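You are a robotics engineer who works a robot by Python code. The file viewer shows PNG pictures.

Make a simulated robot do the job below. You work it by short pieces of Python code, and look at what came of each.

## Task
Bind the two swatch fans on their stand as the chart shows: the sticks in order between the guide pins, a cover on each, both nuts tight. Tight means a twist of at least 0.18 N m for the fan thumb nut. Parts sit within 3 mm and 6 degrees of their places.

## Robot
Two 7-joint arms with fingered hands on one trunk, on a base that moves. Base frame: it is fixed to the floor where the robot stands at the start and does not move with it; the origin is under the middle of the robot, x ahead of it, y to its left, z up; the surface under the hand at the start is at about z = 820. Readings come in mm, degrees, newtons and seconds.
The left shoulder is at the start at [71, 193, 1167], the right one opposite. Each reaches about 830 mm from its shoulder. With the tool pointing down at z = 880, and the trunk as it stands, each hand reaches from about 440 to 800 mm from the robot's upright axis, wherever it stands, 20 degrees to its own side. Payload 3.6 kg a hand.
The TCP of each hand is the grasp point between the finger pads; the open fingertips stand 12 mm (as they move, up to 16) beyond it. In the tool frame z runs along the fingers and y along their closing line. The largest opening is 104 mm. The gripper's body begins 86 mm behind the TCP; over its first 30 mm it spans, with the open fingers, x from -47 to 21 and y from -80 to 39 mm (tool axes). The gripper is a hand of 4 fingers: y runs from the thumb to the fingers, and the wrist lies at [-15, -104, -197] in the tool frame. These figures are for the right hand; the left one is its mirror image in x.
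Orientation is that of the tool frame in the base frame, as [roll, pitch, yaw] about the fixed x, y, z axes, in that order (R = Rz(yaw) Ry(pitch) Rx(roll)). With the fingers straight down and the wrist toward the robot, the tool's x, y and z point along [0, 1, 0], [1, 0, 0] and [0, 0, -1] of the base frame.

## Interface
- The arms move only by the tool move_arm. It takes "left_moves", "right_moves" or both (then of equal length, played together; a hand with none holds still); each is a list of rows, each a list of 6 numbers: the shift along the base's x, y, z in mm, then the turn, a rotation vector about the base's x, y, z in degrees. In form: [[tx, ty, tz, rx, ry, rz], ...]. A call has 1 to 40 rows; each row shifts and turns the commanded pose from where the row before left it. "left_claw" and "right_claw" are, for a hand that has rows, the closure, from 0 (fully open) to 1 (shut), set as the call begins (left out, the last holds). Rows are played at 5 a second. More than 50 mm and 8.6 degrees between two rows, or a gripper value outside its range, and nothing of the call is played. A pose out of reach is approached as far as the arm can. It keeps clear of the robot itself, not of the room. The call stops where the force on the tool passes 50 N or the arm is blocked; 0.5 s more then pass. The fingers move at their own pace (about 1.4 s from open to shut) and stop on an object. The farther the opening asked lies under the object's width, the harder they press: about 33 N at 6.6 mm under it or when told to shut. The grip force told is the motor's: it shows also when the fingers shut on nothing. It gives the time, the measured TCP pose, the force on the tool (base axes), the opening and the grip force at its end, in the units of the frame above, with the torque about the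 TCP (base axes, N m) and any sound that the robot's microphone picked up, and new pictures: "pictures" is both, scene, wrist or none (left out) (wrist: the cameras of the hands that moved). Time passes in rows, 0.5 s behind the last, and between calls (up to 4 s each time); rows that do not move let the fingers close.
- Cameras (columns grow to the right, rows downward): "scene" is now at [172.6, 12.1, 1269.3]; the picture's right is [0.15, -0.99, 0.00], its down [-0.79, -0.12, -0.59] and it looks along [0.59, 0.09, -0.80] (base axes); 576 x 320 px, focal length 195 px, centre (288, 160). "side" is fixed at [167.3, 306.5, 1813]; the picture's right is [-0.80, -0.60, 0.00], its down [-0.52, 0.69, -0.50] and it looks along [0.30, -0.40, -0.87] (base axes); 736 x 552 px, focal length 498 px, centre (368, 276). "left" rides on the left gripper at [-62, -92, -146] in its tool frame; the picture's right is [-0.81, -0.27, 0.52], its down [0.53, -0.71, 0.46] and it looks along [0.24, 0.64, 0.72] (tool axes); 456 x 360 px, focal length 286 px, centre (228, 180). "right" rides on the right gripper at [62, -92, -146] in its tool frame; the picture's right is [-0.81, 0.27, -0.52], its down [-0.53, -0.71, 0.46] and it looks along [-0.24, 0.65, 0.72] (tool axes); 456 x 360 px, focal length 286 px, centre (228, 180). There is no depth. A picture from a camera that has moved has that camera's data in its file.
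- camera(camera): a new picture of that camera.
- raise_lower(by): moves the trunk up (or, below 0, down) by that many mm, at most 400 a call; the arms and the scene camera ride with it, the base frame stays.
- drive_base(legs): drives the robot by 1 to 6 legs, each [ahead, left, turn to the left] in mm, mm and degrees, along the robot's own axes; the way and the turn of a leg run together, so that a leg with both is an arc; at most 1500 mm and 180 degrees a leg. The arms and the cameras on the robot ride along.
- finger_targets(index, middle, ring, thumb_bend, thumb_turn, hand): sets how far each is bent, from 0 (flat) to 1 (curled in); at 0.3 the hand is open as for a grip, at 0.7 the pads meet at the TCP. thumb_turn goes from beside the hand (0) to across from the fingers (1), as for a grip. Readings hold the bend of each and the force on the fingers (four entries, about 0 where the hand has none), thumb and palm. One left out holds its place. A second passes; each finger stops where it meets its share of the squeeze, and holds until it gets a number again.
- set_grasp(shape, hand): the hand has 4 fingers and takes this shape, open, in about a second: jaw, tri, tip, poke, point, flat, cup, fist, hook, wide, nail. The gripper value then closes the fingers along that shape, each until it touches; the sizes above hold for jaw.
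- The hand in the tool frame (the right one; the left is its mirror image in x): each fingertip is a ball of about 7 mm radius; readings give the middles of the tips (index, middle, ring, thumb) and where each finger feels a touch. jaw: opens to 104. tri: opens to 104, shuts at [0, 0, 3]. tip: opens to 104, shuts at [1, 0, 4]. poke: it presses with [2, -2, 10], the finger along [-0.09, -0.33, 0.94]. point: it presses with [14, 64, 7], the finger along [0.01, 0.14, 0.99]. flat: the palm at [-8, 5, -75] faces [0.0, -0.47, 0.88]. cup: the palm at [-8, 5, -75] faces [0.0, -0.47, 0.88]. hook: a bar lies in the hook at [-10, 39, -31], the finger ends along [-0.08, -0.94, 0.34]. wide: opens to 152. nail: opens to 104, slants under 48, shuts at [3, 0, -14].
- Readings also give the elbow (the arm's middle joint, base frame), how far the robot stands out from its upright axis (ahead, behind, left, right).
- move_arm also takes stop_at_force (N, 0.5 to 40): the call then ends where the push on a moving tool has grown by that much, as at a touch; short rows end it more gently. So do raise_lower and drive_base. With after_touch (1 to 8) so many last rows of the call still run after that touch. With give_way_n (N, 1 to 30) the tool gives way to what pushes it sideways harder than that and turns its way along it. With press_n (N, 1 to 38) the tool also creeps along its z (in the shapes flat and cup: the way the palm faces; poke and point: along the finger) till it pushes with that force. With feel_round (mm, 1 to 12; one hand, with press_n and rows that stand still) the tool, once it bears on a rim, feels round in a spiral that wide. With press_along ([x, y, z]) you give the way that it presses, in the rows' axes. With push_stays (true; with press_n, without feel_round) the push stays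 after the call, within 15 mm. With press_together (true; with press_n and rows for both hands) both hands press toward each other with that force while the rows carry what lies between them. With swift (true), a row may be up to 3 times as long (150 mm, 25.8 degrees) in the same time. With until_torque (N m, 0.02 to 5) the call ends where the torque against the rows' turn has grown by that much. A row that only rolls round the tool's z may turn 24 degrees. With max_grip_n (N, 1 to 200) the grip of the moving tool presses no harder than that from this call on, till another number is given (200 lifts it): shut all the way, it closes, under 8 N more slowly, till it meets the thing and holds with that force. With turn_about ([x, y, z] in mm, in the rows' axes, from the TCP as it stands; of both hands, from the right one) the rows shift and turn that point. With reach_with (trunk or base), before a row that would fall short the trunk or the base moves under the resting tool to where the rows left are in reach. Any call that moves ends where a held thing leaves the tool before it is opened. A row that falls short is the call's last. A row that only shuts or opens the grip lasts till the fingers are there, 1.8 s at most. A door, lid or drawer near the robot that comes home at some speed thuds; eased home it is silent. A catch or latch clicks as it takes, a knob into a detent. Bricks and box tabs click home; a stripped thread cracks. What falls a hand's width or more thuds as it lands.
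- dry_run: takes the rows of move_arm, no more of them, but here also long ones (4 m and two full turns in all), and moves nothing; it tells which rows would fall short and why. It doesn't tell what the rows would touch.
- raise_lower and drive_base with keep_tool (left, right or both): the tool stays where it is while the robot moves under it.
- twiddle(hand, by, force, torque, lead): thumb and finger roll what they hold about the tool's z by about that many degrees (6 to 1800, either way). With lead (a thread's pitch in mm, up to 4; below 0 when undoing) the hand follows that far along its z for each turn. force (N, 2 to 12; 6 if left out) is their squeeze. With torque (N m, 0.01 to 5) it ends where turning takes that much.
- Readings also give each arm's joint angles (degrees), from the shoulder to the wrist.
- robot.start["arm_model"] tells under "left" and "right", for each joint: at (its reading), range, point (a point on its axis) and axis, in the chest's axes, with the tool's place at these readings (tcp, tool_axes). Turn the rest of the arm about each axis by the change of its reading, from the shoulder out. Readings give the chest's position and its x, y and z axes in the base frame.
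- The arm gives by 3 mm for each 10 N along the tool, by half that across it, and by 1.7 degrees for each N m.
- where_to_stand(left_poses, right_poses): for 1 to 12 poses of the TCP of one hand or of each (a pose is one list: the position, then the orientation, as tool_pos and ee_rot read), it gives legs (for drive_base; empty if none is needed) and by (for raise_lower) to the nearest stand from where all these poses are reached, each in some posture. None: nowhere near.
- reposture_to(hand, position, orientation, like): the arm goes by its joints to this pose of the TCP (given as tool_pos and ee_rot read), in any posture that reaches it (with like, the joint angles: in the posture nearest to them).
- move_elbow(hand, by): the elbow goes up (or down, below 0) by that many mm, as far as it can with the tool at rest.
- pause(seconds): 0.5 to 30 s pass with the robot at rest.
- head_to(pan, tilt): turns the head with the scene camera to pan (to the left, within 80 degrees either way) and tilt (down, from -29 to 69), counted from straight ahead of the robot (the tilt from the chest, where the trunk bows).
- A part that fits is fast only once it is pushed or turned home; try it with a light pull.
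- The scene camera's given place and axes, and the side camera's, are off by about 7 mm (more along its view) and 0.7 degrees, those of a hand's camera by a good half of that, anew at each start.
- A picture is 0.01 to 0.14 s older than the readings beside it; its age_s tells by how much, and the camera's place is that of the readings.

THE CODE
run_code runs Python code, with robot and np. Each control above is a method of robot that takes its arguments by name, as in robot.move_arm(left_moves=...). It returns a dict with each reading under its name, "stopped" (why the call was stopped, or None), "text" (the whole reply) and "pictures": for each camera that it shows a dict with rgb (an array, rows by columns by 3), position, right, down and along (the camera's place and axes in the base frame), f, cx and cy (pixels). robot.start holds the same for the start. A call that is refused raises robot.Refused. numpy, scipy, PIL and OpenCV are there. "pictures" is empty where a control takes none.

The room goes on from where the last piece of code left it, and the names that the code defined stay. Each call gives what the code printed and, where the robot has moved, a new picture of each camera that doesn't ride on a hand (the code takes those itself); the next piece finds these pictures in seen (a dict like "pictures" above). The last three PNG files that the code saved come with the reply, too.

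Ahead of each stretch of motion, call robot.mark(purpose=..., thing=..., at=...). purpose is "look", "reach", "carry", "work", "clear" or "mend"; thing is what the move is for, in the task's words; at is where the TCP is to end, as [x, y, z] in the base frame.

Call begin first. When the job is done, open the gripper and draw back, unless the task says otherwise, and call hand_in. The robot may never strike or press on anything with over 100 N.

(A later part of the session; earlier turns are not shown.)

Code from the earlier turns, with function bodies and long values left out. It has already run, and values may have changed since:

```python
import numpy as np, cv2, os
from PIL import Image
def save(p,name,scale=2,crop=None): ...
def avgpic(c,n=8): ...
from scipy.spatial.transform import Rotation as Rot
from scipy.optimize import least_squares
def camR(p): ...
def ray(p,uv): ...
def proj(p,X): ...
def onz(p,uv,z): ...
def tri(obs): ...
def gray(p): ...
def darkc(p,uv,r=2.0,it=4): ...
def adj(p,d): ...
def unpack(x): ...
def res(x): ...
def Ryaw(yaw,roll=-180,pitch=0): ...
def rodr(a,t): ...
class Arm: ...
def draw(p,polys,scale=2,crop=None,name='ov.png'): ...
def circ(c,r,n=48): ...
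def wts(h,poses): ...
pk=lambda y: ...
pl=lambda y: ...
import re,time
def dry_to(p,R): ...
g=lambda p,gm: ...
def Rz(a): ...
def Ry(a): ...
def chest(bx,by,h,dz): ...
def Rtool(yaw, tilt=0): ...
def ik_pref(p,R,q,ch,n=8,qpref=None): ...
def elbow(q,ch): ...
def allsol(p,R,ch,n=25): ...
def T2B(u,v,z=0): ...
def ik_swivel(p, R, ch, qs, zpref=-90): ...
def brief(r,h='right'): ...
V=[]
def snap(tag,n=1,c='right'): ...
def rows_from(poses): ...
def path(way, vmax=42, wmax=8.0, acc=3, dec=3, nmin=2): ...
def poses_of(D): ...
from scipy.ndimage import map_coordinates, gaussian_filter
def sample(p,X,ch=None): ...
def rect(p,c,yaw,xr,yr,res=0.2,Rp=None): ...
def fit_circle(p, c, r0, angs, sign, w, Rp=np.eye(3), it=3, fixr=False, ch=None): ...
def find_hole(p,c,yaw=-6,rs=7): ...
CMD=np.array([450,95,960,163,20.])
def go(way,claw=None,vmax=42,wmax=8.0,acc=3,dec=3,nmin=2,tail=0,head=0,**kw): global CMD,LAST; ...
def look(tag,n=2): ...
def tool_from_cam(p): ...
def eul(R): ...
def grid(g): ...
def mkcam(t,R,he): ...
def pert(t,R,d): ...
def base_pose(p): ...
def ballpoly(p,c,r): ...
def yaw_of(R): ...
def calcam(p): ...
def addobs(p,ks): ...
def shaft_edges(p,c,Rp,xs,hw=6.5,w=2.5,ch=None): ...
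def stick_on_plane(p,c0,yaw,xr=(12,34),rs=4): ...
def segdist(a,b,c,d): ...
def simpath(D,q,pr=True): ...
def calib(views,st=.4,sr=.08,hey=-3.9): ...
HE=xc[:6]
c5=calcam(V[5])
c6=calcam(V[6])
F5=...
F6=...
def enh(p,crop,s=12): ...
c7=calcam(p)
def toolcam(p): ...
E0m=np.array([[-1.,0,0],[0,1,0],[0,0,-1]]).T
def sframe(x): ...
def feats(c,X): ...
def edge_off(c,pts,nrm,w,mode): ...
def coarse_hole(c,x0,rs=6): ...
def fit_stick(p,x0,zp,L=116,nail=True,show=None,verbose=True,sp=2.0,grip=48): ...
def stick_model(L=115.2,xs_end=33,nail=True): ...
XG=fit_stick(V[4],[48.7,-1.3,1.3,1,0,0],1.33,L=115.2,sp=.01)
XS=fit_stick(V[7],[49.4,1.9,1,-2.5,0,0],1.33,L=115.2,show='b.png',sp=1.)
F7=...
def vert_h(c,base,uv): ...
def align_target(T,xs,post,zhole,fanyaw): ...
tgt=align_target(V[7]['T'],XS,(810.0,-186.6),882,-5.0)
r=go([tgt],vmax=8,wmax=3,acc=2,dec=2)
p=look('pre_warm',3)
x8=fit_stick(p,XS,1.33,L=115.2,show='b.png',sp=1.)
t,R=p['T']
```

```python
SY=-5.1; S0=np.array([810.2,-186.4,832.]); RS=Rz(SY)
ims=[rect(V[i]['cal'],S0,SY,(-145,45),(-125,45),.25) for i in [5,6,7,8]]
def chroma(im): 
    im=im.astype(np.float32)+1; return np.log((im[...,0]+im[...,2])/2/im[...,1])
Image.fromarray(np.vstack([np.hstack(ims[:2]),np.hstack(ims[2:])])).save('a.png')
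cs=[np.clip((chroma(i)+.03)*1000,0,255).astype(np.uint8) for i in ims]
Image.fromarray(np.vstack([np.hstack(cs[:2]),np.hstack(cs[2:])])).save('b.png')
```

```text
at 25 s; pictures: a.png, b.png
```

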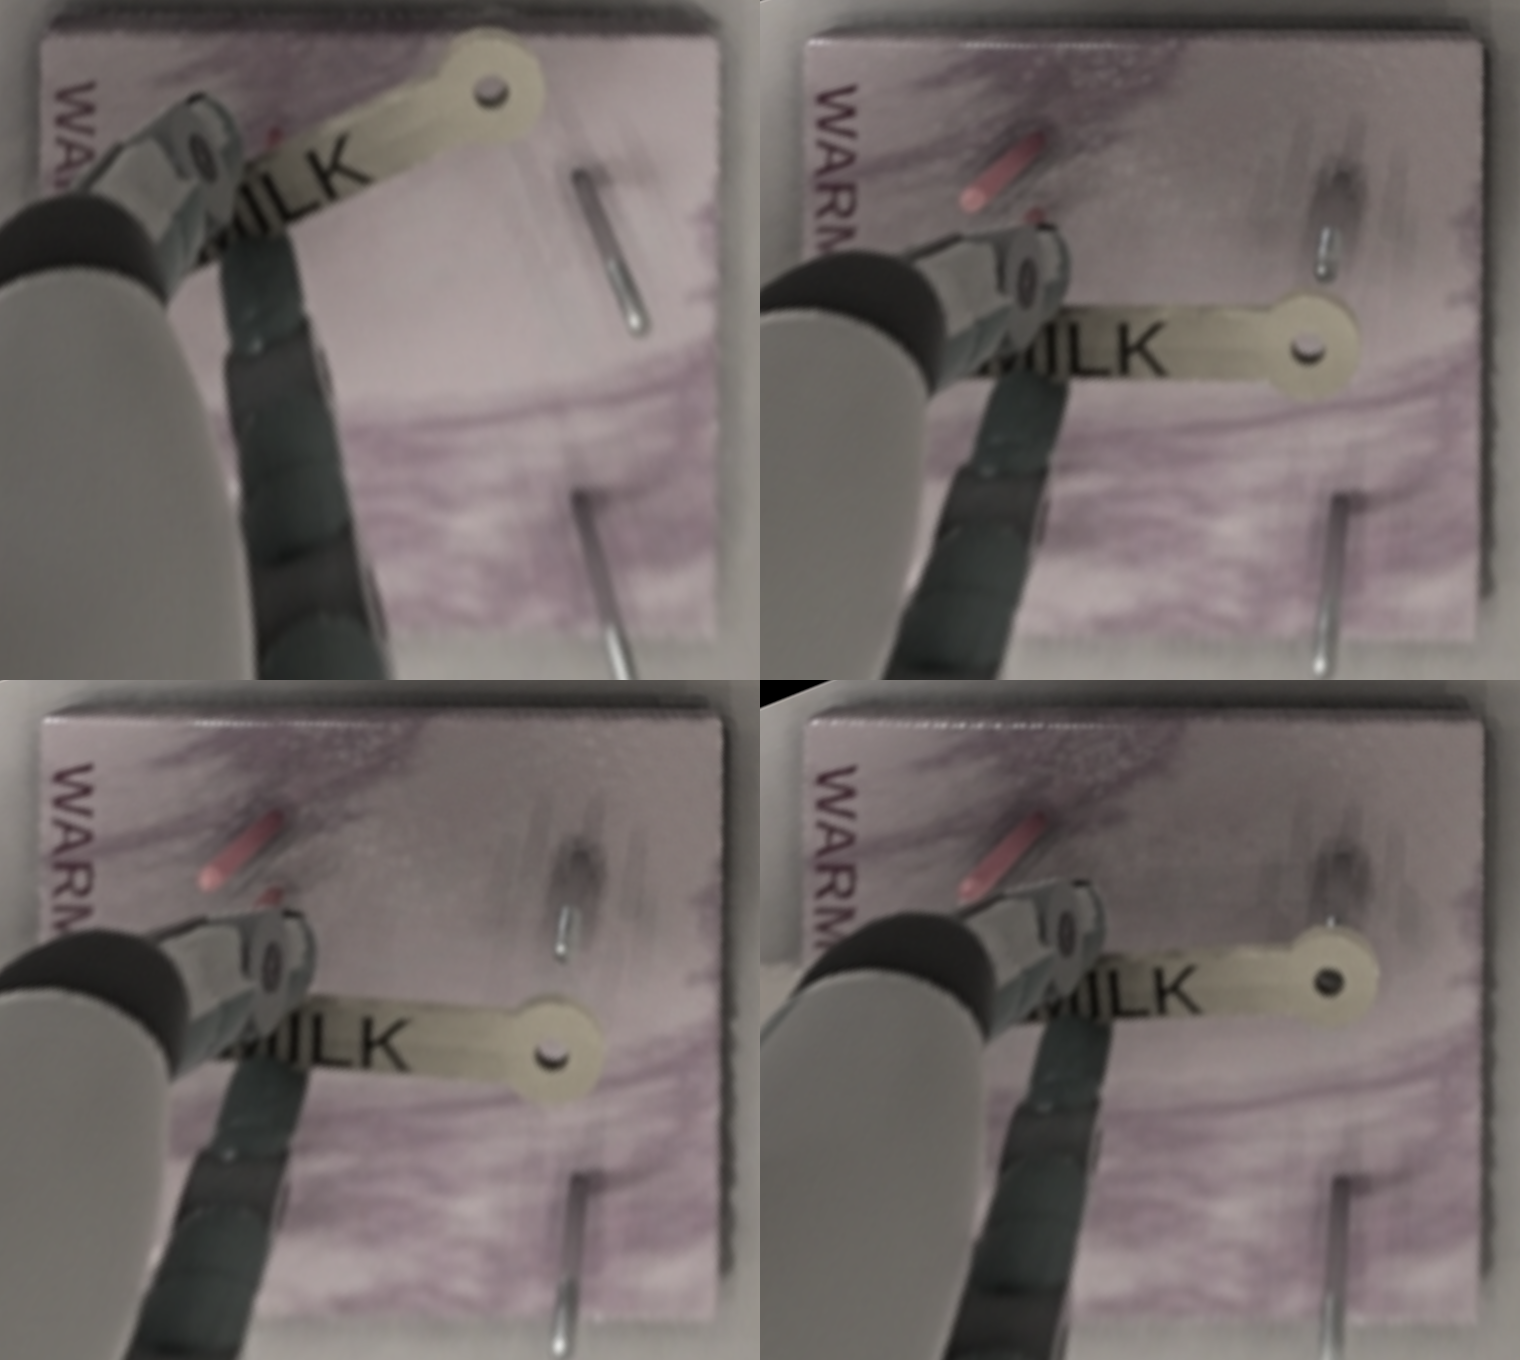

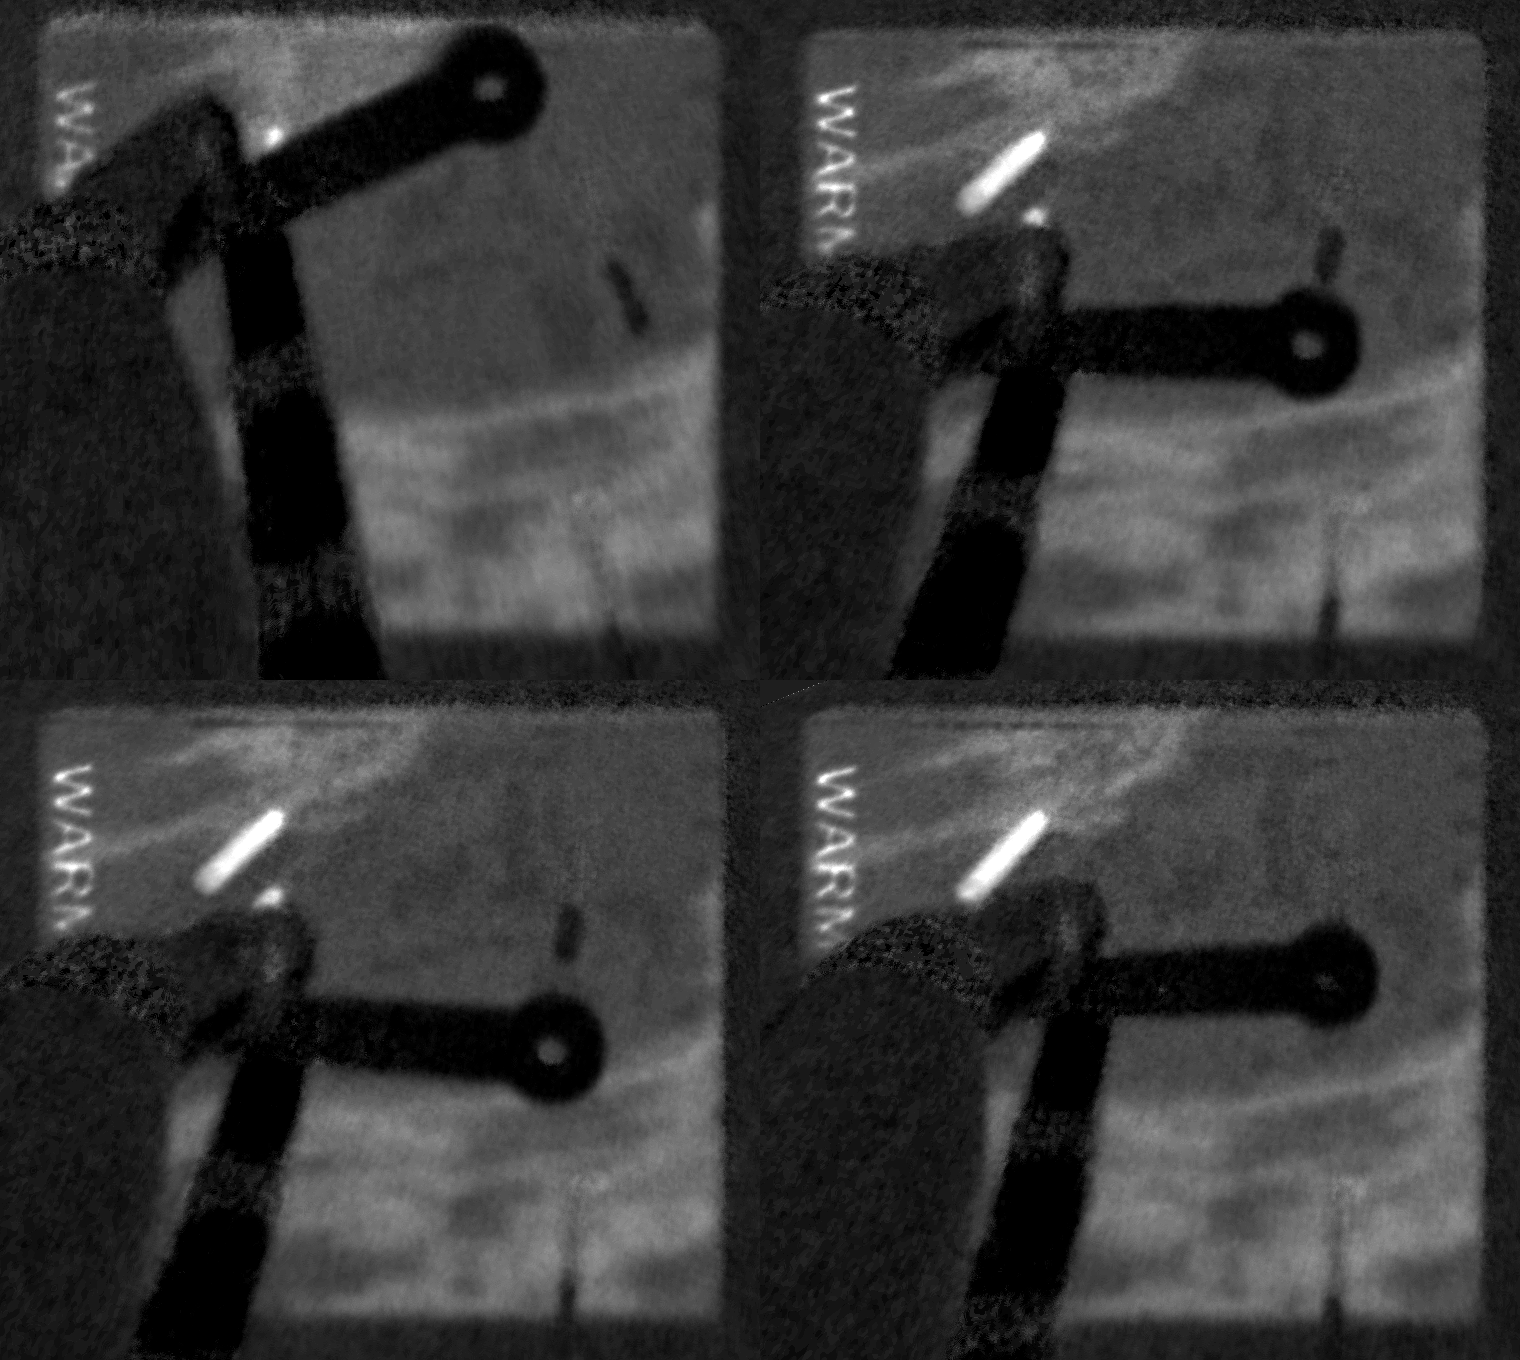

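```python
def S2B(x,y,z=0): return S0+RS@np.array([x,y,z],float)
NST={'warm':0,'cool':0}; FANY={'warm':0,'cool':-80}
HANDPOLY=np.array([(456,105),(400,100),(340,84),(305,92),(288,115),(255,155),(232,190),(218,215),(208,240),(210,262),(245,272),(270,284),(300,275),(355,240),(375,290),(456,345)],np.int32)
def occl_mask(p,c,xs=None,L=116,nst=None):
    nst=nst or NST; m=np.zeros((360,456),np.uint8); cv2.fillPoly(m,[HANDPOLY],1)
    def hull(cam,X):
        uv=np.atleast_2d(proj(cam,np.array(X))); cv2.fillConvexPoly(m,cv2.convexHull(np.round(uv).astype(np.int32)),1)
    box=lambda x0,x1,y0,y1,z0,z1:[(x,y,z) for x in(x0,x1) for y in(y0,y1) for z in(z0,z1)]
    if xs is not None:
        h,Rs=sframe(xs); hull(toolcam(p),h+np.array(box(-10,10,-10,10,-3,0))@Rs.T); hull(toolcam(p),h+np.array(box(0,L,-8,8,-3,0))@Rs.T)
    for f,y in FANY.items():
        hull(c,[S2B(*b) for b in box(-3,3,y-3,y+3,0,45)])
        for s in (1,-1): hull(c,[S2B(*b) for b in box(-80,-73,y+s*9.5-3,y+s*9.5+3,0,33)])
        if nst[f]:
            hull(c,[S2B(*b) for b in box(-11,11,y-11,y+11,0,3.2*nst[f])]); hull(c,[S2B(*b) for b in box(-117,0,y-9.5,y+9.5,0,3.2*nst[f])])
    return cv2.dilate(m,np.ones((7,7),np.uint8))
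GX,GY=np.meshgrid(np.arange(-141,41,.7),np.arange(41,-121,-.7)); GP=S0+GX[...,None]*RS[:,0]+GY[...,None]*RS[:,1]
def plane_feat(p,c,mask=None):
    if 'pf' not in p:
        f=p['f32']+1; p['pf']=np.dstack([np.log((f[...,0]+f[...,2])/2/f[...,1]),np.log(f.mean(2))]).astype(np.float32)
    uv=(proj(c,GP.reshape(-1,3)).reshape(GX.shape+(2,))-.5).astype(np.float32)
    F=cv2.remap(p['pf'],uv[...,0],uv[...,1],cv2.INTER_CUBIC,borderMode=cv2.BORDER_REPLICATE)
    D=cv2.GaussianBlur(F,(0,0),1.3)-cv2.GaussianBlur(F,(0,0),4); D=D*np.array([1/.003,1/.02],np.float32)
    if mask is None: return D
    ok=cv2.remap(1-mask,uv[...,0],uv[...,1],cv2.INTER_NEAREST,borderValue=0); ok=cv2.erode(ok,np.ones((11,11),np.uint8),borderValue=1)
    return D,ok>0
def set_ref(p,xs,L=116):
    c=dict(p,**mkcam(*p['T'],HE)); D,ok=plane_feat(p,c,occl_mask(p,c,xs,L)); return {'D':D,'ok':ok}
def stand_pose(p,ref,xs,L=116,verbose=True):
    t0,R0=base_pose(p); c=mkcam(t0,R0,HE); D,ok=plane_feat(p,c,occl_mask(p,c,xs,L)); ok=ok&ref['ok']
    gy,gx=np.gradient(ref['D'],axis=(0,1)); g=np.hypot(gx,gy); sel=ok[...,None]&(g>0.35); sel[1::2]=False; sel[:,1::2]=False
    def res(d):
        D=plane_feat(p,mkcam(*pert(t0,R0,d),HE)); e=(D-ref['D'])[sel]/3
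        return np.r_[np.sign(e)*np.sqrt(np.log1p((e*2)**2))/2,d[:3]/.5,d[3:]/.08]
    def jac(d):
        hs=[.15,.15,.15,.03,.03,.03]; return np.stack([(res(d+np.eye(6)[i]*hs[i])-res(d-np.eye(6)[i]*hs[i]))/(2*hs[i]) for i in range(6)],1)
    s=least_squares(res,np.zeros(6),jac=jac,max_nfev=15,xtol=1e-3,x_scale=[1,1,1,.2,.2,.2]); d=s.x
    p['T']=pert(t0,R0,d); p['cal']=dict(p,**mkcam(*p['T'],HE))
    D=plane_feat(p,p['cal']); ncc=np.corrcoef(D[sel],ref['D'][sel])[0,1]
    if verbose: print('stand fit',d,'n',sel.sum(),'ncc %.3f'%ncc)
    return ncc
XI={5:XG,6:XG,7:XS,8:x8}
REF={'warm':set_ref(V[7],XS)}
t0=time.time()
for i in [5,6,8]: stand_pose(V[i],REF['warm'],XI[i])
print(time.time()-t0)
F8={'wb':(283/12+120,655/12+160),'cb':((1322-900)/12+155,730/12+85),'ct':((1563-900)/12+155,425/12+85)}
for i,Ff in [(5,F5),(6,F6),(7,F7),(8,F8)]:
    c=V[i]['cal']
    print(i,{k:(RS.T@(onz(c,Ff[k],832 if k[1]=='b' else 872.5)-S0))[:2].round(2).tolist() for k in ['wb','wt','cb','ct'] if k in Ff})
for k in ['wt','ct','wb','cb']: print(k,RS.T@(tri([(V[i]['cal'],Ff[k]) for i,Ff in [(5,F5),(6,F6),(7,F7),(8,F8)] if k in Ff])-S0))
t,R=V[8]['T']; print('hole',RS.T@(t+R@x8[:3]-S0))
```

```text
stand fit [ 0.22  0.    0.94 -0.02  0.02  0.11] n 4413 ncc 0.707
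stand fit [-0.07  0.6   0.8   0.06  0.05 -0.01] n 8251 ncc 0.972
stand fit [-0.36  0.48  0.34  0.17 -0.02 -0.02] n 7619 ncc 0.950
2.0213334560394287
5 {'wb': [0.7, -0.61], 'wt': [0.19, -0.01], 'cb': [1.0, -81.59], 'ct': [-0.35, -79.48]}
6 {'wb': [0.06, 0.54], 'wt': [-0.15, -0.55], 'cb': [-0.1, -80.69], 'ct': [-0.6, -80.32]}
7 {'wb': [-0.06, 0.32], 'wt': [-0.29, -0.42], 'cb': [-0.26, -81.48], 'ct': [-0.71, -80.34]}
8 {'wb': [0.18, 0.42], 'cb': [-0.29, -81.8], 'ct': [-0.57, -79.74]}
wt [-0.09 -0.1  40.86]
ct [ -0.53 -79.78  40.69]
wb [0.14 1.39 2.3 ]
cb [  0.01 -78.49   3.15]
hole [-0.13  3.15 49.89]
at 25 s; pictures: none, as the robot has not moved
```

```python
POST={'warm':S2B(-0.15,-0.3)[:2],'cool':S2B(-0.4,-80.1)[:2]}
FYAW=-5.05
def report(p,xs,fan):
    t,R=p['T']; h,Rs=sframe(xs); hb=t+R@(h-1.5*Rs[:,2]); e=RS.T@(hb-np.r_[POST[fan],0]); ey=((yaw_of(R@Rs)-FYAW)%360)-180
    print('hole err (stand x,y) %.2f %.2f  z mid %.1f  yaw err %.2f pitch %.2f roll %.2f'%(e[0],e[1],hb[2],ey,xs[4],xs[5])); return e[0],e[1],ey
tgt=align_target(V[8]['T'],x8,POST['warm'],880.5,FYAW); print(tgt,tgt-CMD)
r=go([tgt],vmax=3,wmax=2,acc=1,dec=1); brief(r)
p=look('pre_warm2',3); calcam(p)
x9=fit_stick(p,x8,1.33,L=115.2,sp=1.); stand_pose(p,REF['warm'],x9); report(p,x9,'warm')
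Image.fromarray(enh(p,(120,150,220,235))).save('z.png')
```

```text
[ 761.26 -184.24  880.73   -4.87    0.  ] [-0.21 -1.4  -1.39 -2.4   0.  ]
t 25.4 stop None pos [760.7, -184.3, 880.2] rot [-179.9, 0.0, -4.7] F [0.3, 1.5, 0.2] w 9.3 g 9.9
  q [106.6, 57.4, -88.0, 53.8, 62.8, -105.7, 132.3] elb [518.5, -232.3, 1128.9] tips [[1.0, 10.4, 4.2], [-8.2, -1.7, -59.1], [-24.3, -4.2, -66.1], [0.8, -10.5, 1.8]] ff [8.9, 0.0, 0.0, 0.0, 8.8, 0.0]
stick [49.04 -0.1   1.08 -0.34  0.3  -0.56] {'hole': (0.05, 0.04), 'disc': (-0.07, 0.17), 'far': (-0.31, 0.13), 'end': (0.01, 0.19), 'nside': (-0.24, 0.17)}
stand fit [-0.18  1.32  1.45  0.1   0.03  0.15] n 7783 ncc 0.961
hole err (stand x,y) -0.44 -0.36  z mid 879.0  yaw err 0.21 pitch 0.30 roll -0.56
at 25 s; pictures: scene, side, z.png
```

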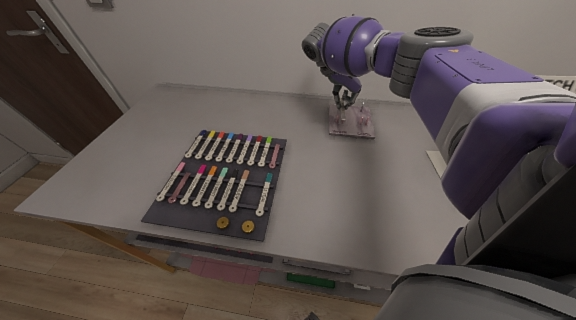

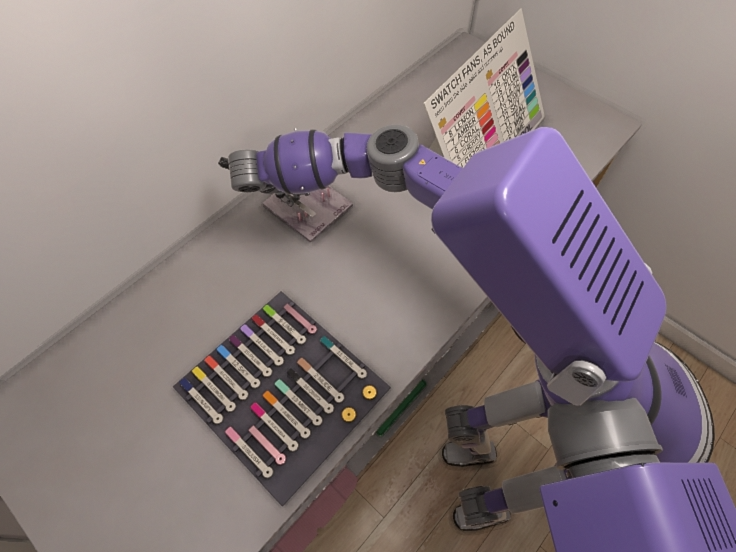

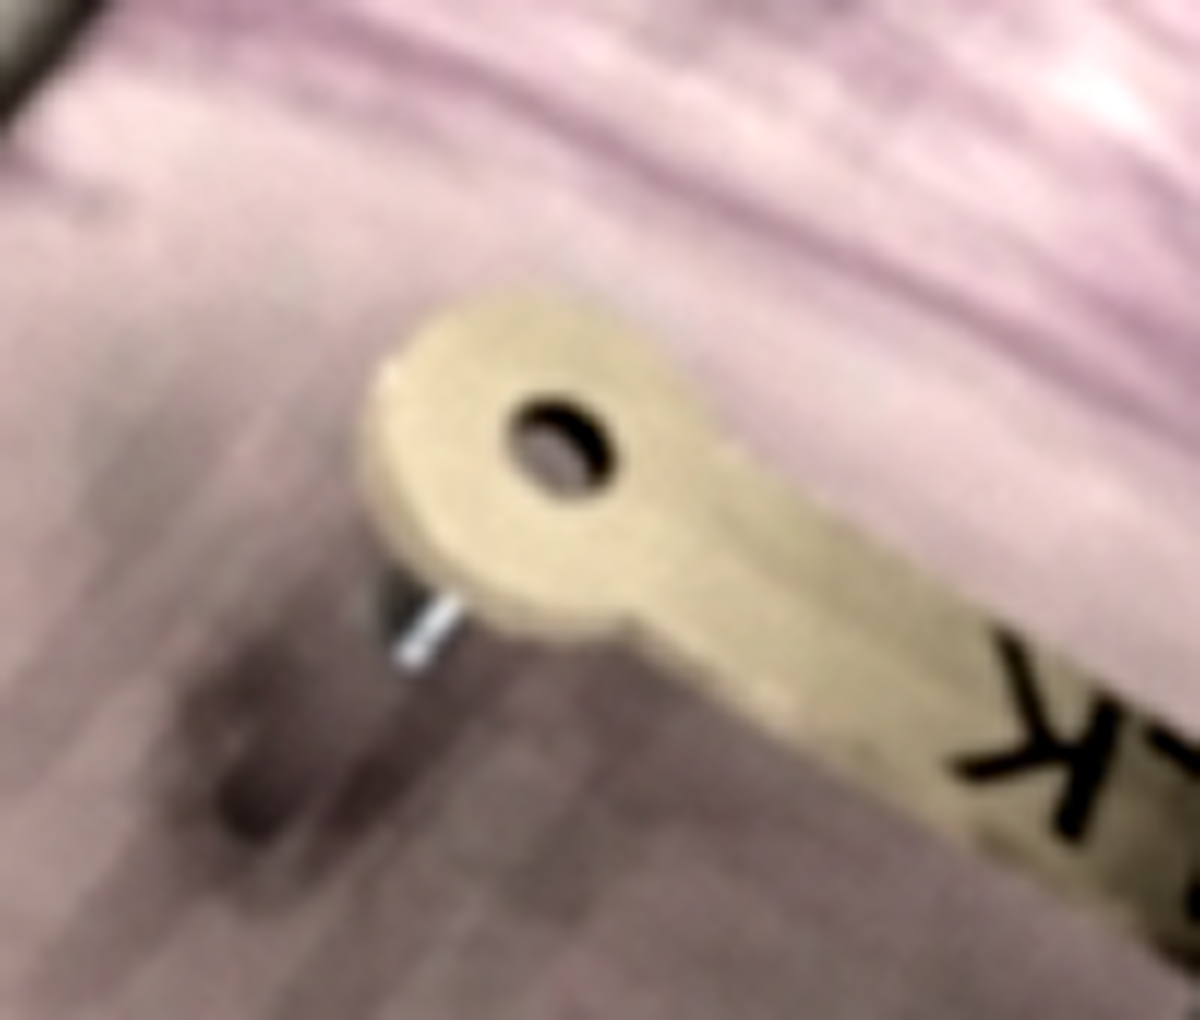

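```python
tgt=align_target(p['T'],x9,POST['warm'],869,FYAW); print(tgt,tgt-CMD)
r=go([[tgt[0],tgt[1],CMD[2]-1.5,tgt[3],0],tgt],vmax=3,wmax=2,acc=1,dec=1,stop_at_force=2.5); brief(r)
p=look('on_post',3); calcam(p)
x10=fit_stick(p,x9,1.33,L=115.2,sp=3.); stand_pose(p,REF['warm'],x10); report(p,x10,'warm')
Image.fromarray(enh(p,(120,150,220,235))).save('z.png'); save(p,'r.png',3)
```

```text
[ 761.74 -183.75  869.24   -5.08    0.  ] [  0.48   0.49 -11.48  -0.21   0.  ]
t 26.5 stop None pos [760.5, -184.0, 869.8] rot [-179.9, 0.1, -5.2] F [-1.4, 0.0, 0.5] w 9.3 g 9.7
  q [105.3, 56.4, -87.8, 51.8, 62.9, -104.4, 132.4] elb [516.7, -230.3, 1122.0] tips [[1.0, 10.4, 4.2], [-8.2, -1.7, -59.1], [-24.3, -4.2, -66.1], [0.8, -10.5, 1.8]] ff [8.9, 0.0, 0.1, 0.0, 8.8, 0.1]
stick [49.81 -0.95  2.08  0.4  -0.86  0.12] {'hole': (-0.07, 0.51), 'disc': (-0.19, 0.36), 'far': (-0.07, 0.26), 'end': (-0.02, 0.2), 'nside': (-0.07, 0.22)}
stand fit [ 1.07  0.88  1.34  0.12 -0.   -0.  ] n 7505 ncc 0.953
hole err (stand x,y) 1.21 -0.02  z mid 867.4  yaw err 0.30 pitch -0.86 roll 0.12
at 27 s; pictures: scene, side, z.png, r.png
```

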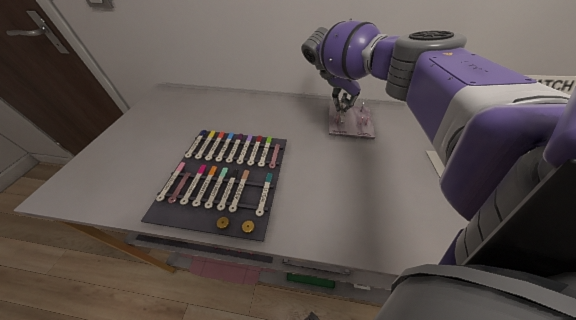

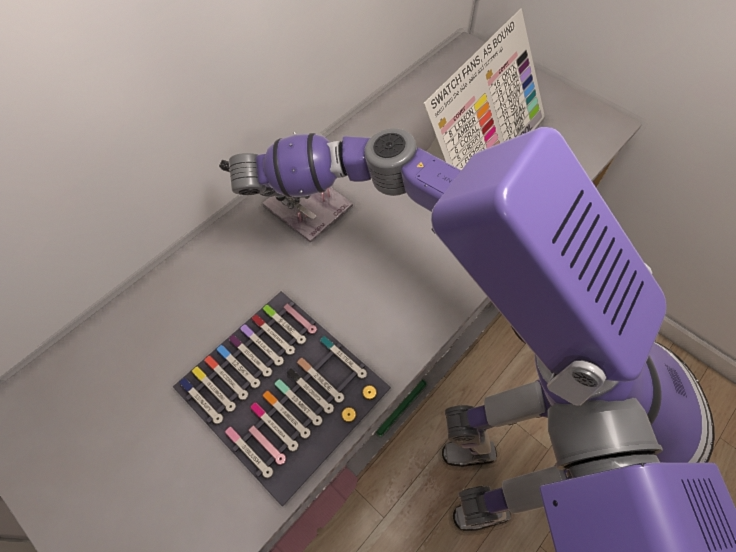

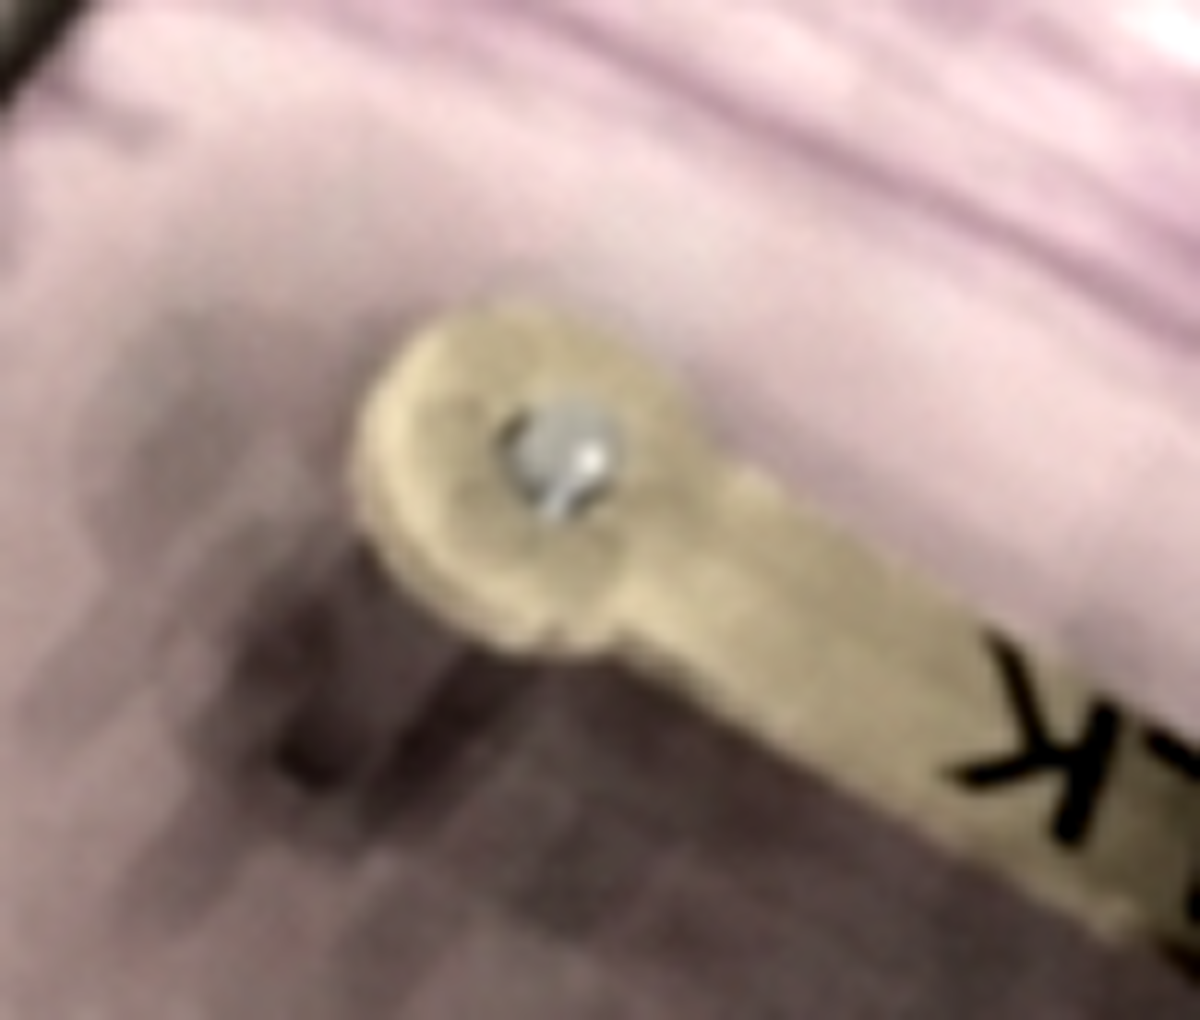

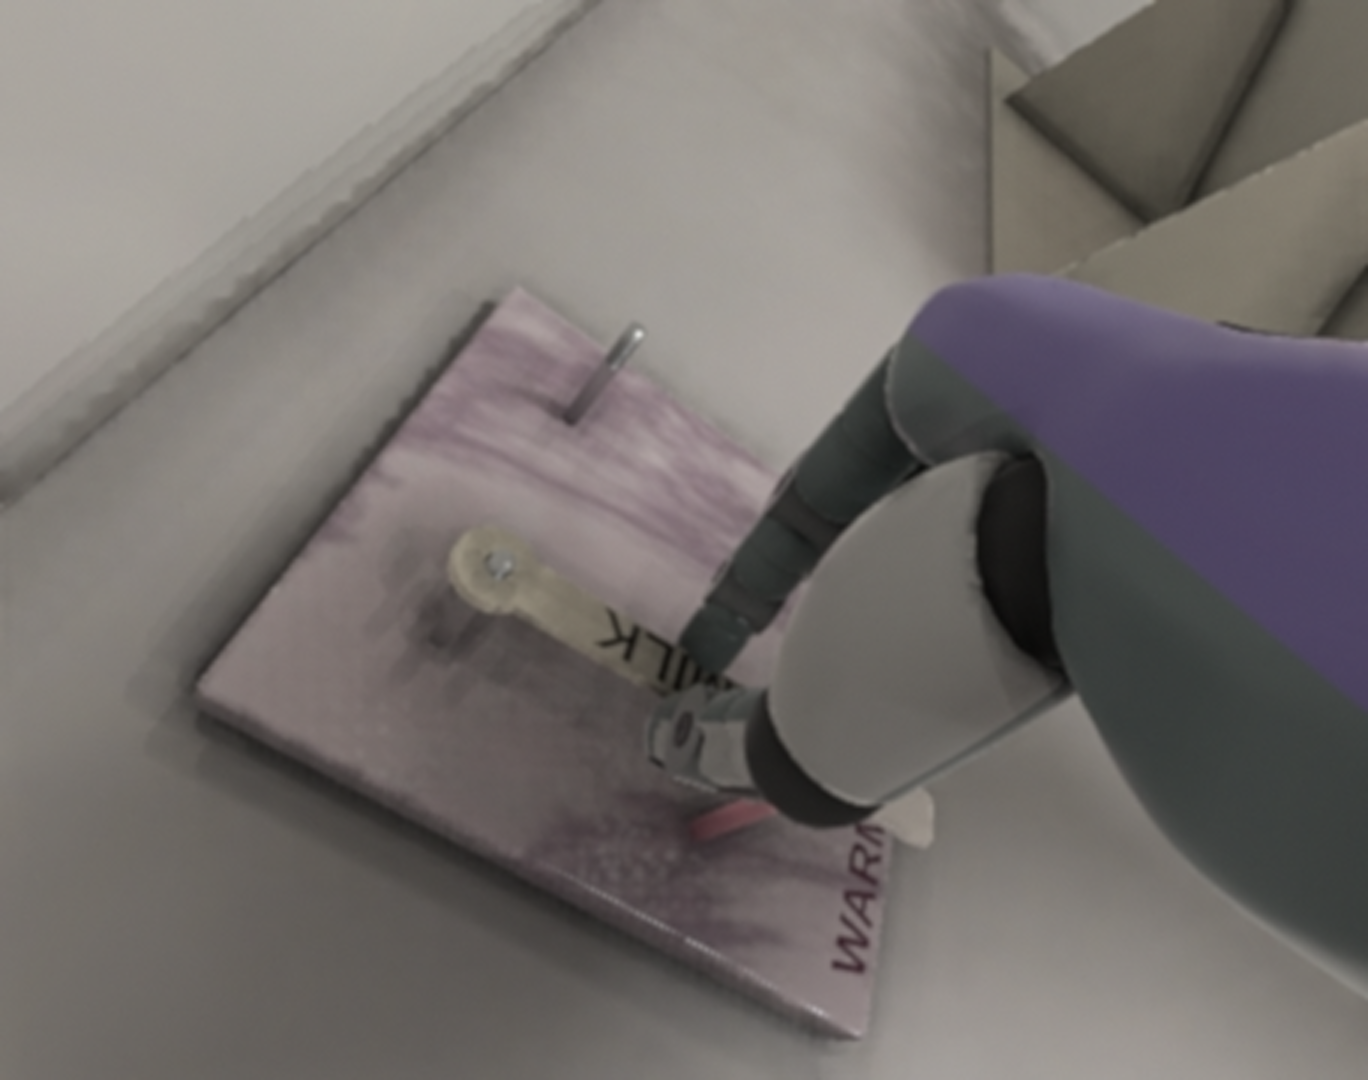

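```python
c=p['cal']; t,R=p['T']; print(t,eul(R))
def ov(p,xs,fan,crop=(135,160,205,220),s=14,zt=872.7):
    c=p['cal']; t,R=p['T']; h,Rs=sframe(xs); a=np.linspace(0,2*np.pi,40); n=np.stack([np.cos(a),np.sin(a),0*a],1)
    W=lambda X:t+(h+X@Rs.T)@R.T
    x0,y0,x1,y1=crop; f=p['f32']; lo,hi=np.percentile(f[y0:y1,x0:x1],[.5,99.5]); cc=dict(c,rgb=np.clip((f-lo)/(hi-lo)*255,0,255).astype(np.uint8))
    return draw(cc,[(W(2.75*n),(255,0,0)),(W(9.05*n),(255,0,0)),(ballpoly(c,np.r_[POST[fan],zt],2.1),(0,0,255)),(circ(np.r_[POST[fan],832],2.1),(0,0,255))],s,crop,None)
Image.fromarray(np.hstack([ov(V[9],x9,'warm'),ov(V[10],x9,'warm')])).save('z.png')
Image.fromarray(np.hstack([enh(V[9],(195,195,325,295),7),enh(V[10],(195,195,325,295),7)])).save('a.png')
print(RS.T@(t+R@x9[:3]-S0), RS.T@(onz(c,(167.5,187.5),872.7)-S0))
```

```text
[ 761.56 -183.3   871.06] [-179.83    0.1    -5.15]
[ 0.31 -1.17 37.9 ] [ 0.1   0.25 40.7 ]
at 27 s; pictures: z.png, a.png
```

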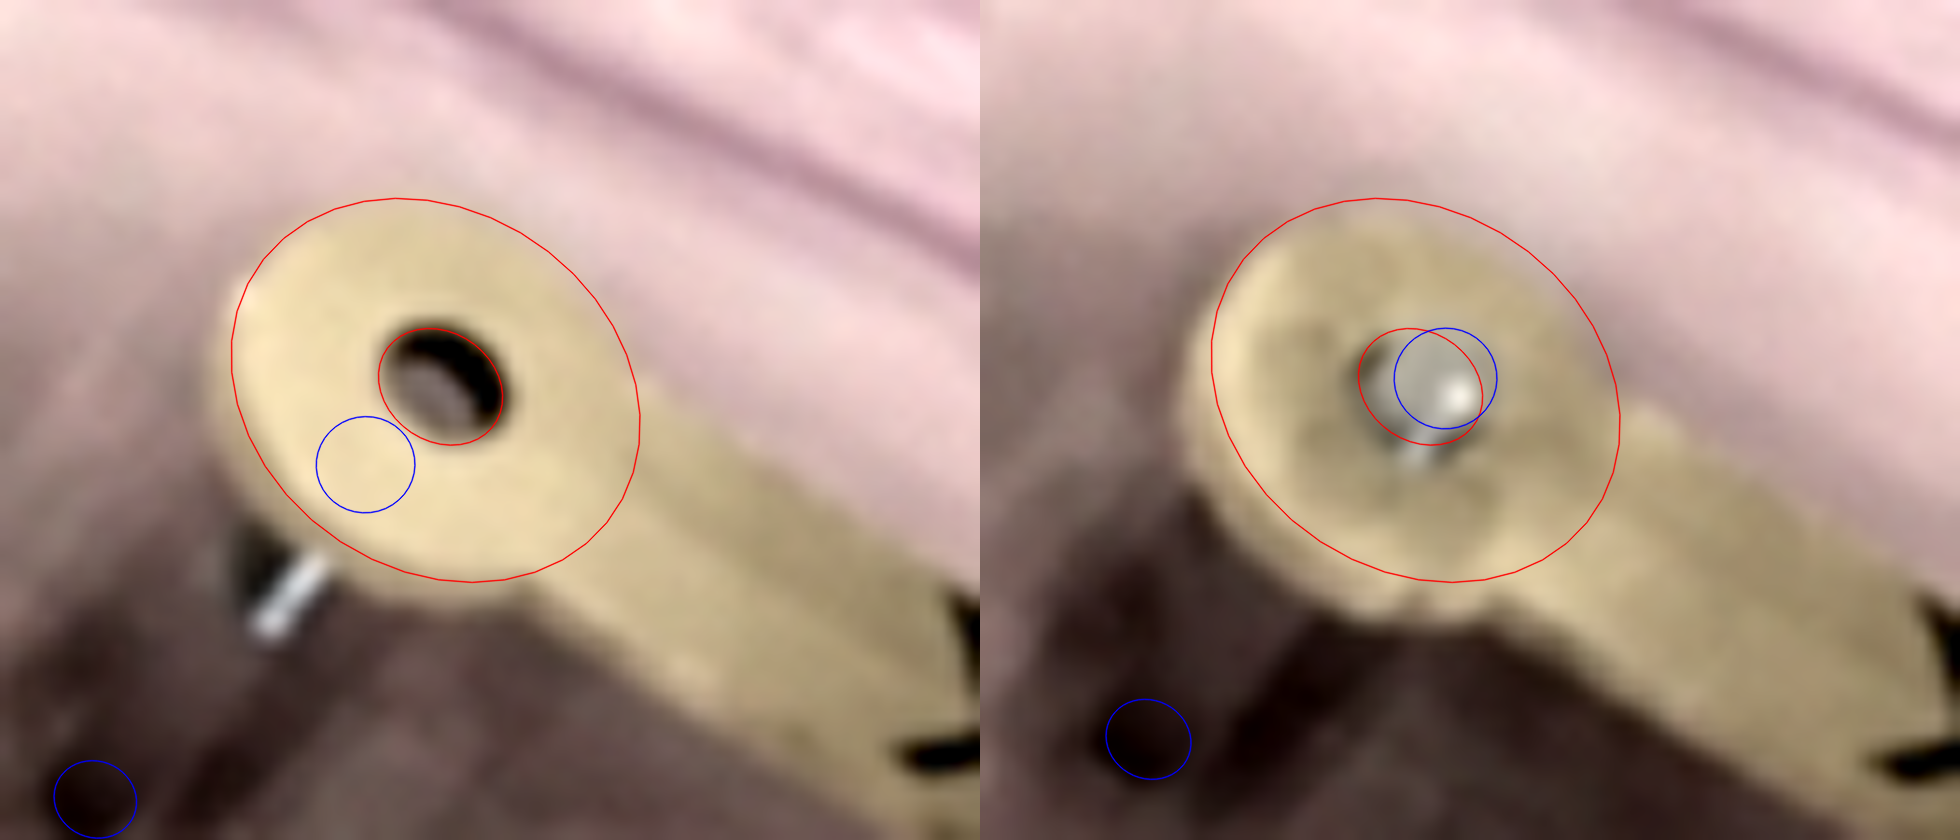

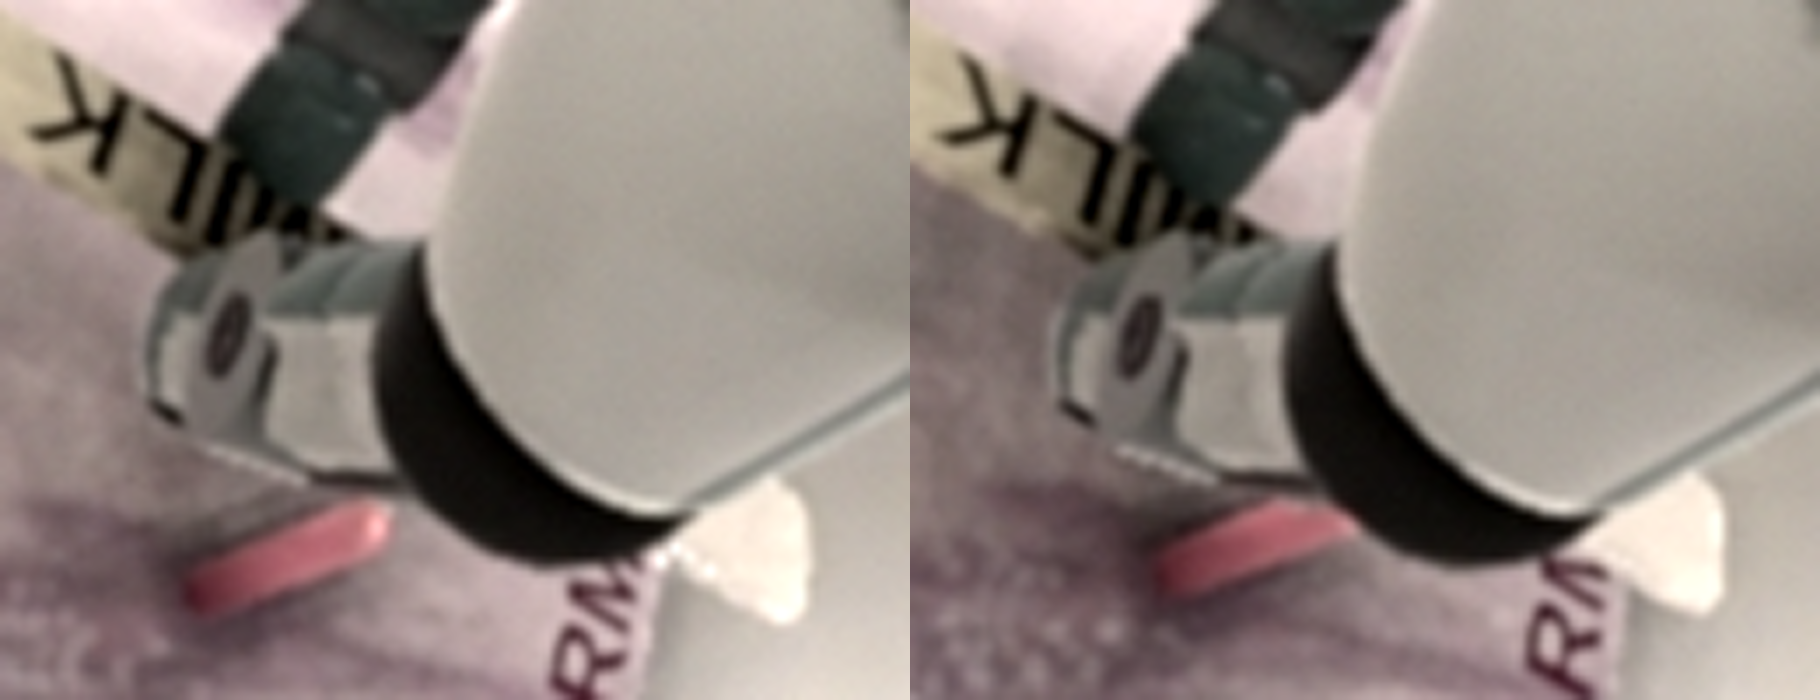

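```python
POST['warm']=S2B(-0.05,0.1)[:2]; POST['cool']=S2B(-0.3,-79.9)[:2]
tgt=align_target(p['T'],x9,POST['warm'],869.9,FYAW); print(tgt-CMD)
r=go([[tgt[0],tgt[1],CMD[2]-2,tgt[3],0],[tgt[0],tgt[1],844,tgt[3],0]],vmax=5,wmax=2,acc=2,dec=2,stop_at_force=3); brief(r); print(r.get('right_touch'))
p=look('down',3); calcam(p); save(p,'r.png',6,(110,130,340,310))
stand_pose(p,REF['warm'],x9); report(p,x9,'warm')
```

```text
[-0.29  0.91  0.    0.44  0.  ]
t 28.2 stop None pos [761.2, -182.5, 844.5] rot [-180.0, 0.1, -4.8] F [-0.5, 0.0, 0.1] w 9.2 g 10.1
  q [102.3, 54.7, -87.4, 49.2, 62.7, -101.4, 132.4] elb [514.4, -220.2, 1110.7] tips [[1.0, 10.4, 4.2], [-8.2, -1.7, -59.1], [-24.3, -4.2, -66.1], [0.8, -10.5, 1.8]] ff [8.9, 0.1, 0.0, 0.1, 9.0, 0.0]
[[1.2, 5.9, 4.8], None, None, [0.0, -6.6, 3.5]]
stand fit [ 0.62  0.3   1.15  0.22  0.09 -0.  ] n 6464 ncc 0.922
hole err (stand x,y) 0.55 0.46  z mid 842.9  yaw err -0.01 pitch 0.30 roll -0.56
at 28 s; pictures: scene, side, r.png
```

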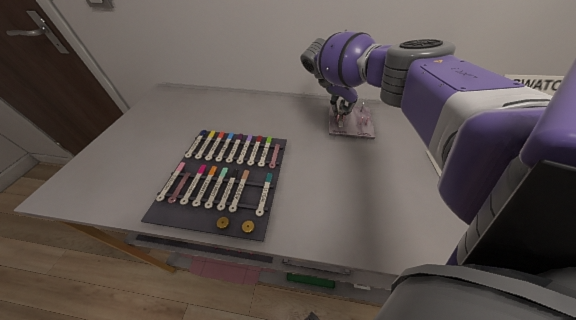

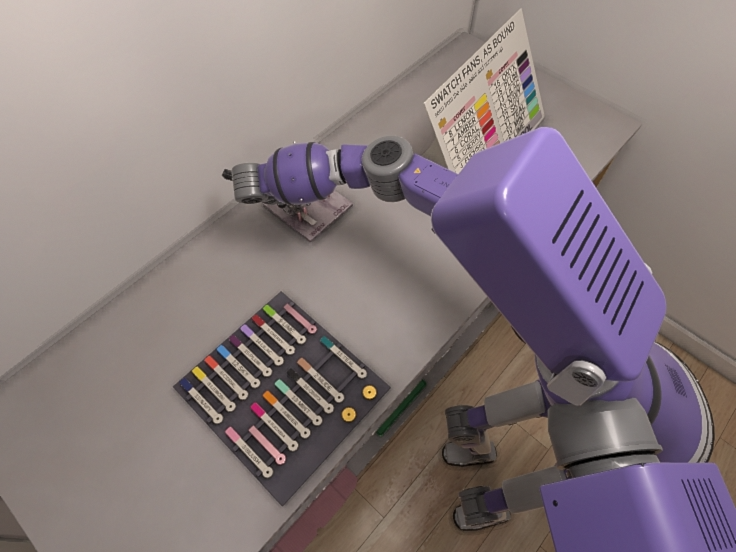

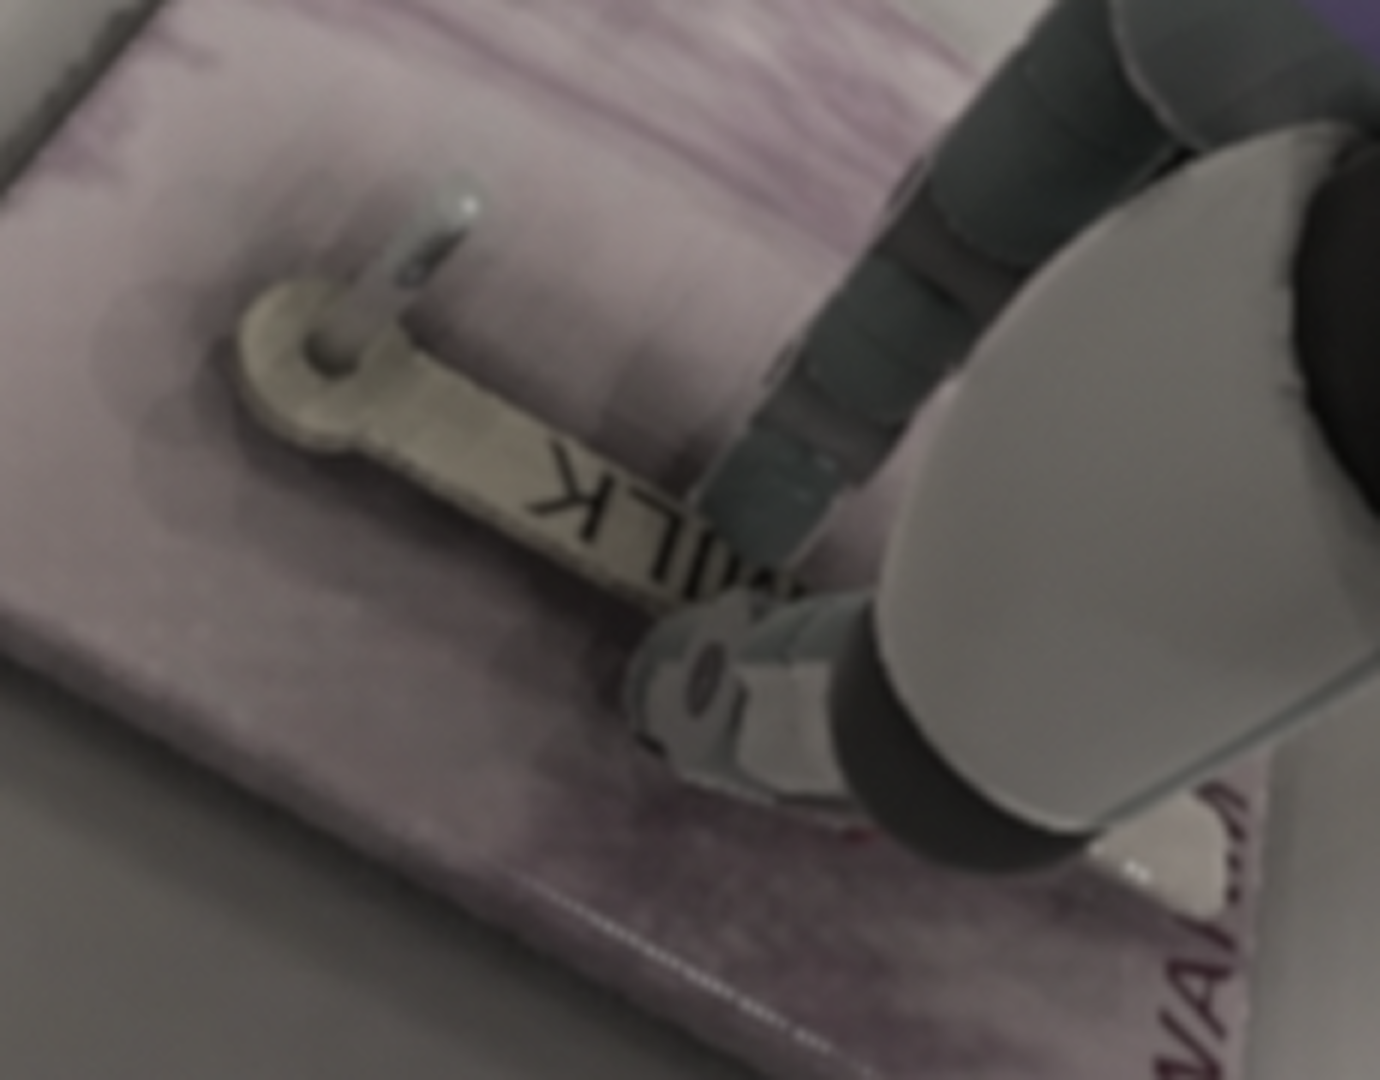

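```python
OPEN=0.84
robot.mark(purpose='clear',thing='stick 1 MILK',at=[float(CMD[0]),float(CMD[1]),892])
r=go([[CMD[0],CMD[1],892,CMD[3],0]],claw=OPEN,head=1,vmax=16,acc=2,dec=2); brief(r)
NST['warm']=1
p=look('after1',3); calcam(p); stand_pose(p,REF['warm'],None)
Image.fromarray(rect(p['cal'],S0+[0,0,3],SY,(-145,45),(-60,45),.125)).save('a.png')
save(avgpic('side',3),'b.png',12,(250,155,370,255))
```

```text
t 30.6 stop None pos [758.8, -182.2, 893.0] rot [-179.9, 0.0, -4.6] F [0.0, -0.2, -0.9] w 16.0 g 0.0
  q [106.9, 57.7, -85.8, 54.5, 61.3, -107.7, 131.7] elb [515.8, -236.9, 1130.7] tips [[-0.8, 15.1, 4.5], [-9.4, -3.8, -47.9], [-25.4, -7.7, -56.5], [-0.1, -15.6, 2.7]] ff [0.0, 0.1, 0.1, 0.0, 0.0, 0.0]
stand fit [ 1.56  0.5   0.06  0.13 -0.04 -0.01] n 7071 ncc 0.963
side noise 0.5474735
at 31 s; pictures: scene, side, a.png, b.png
```

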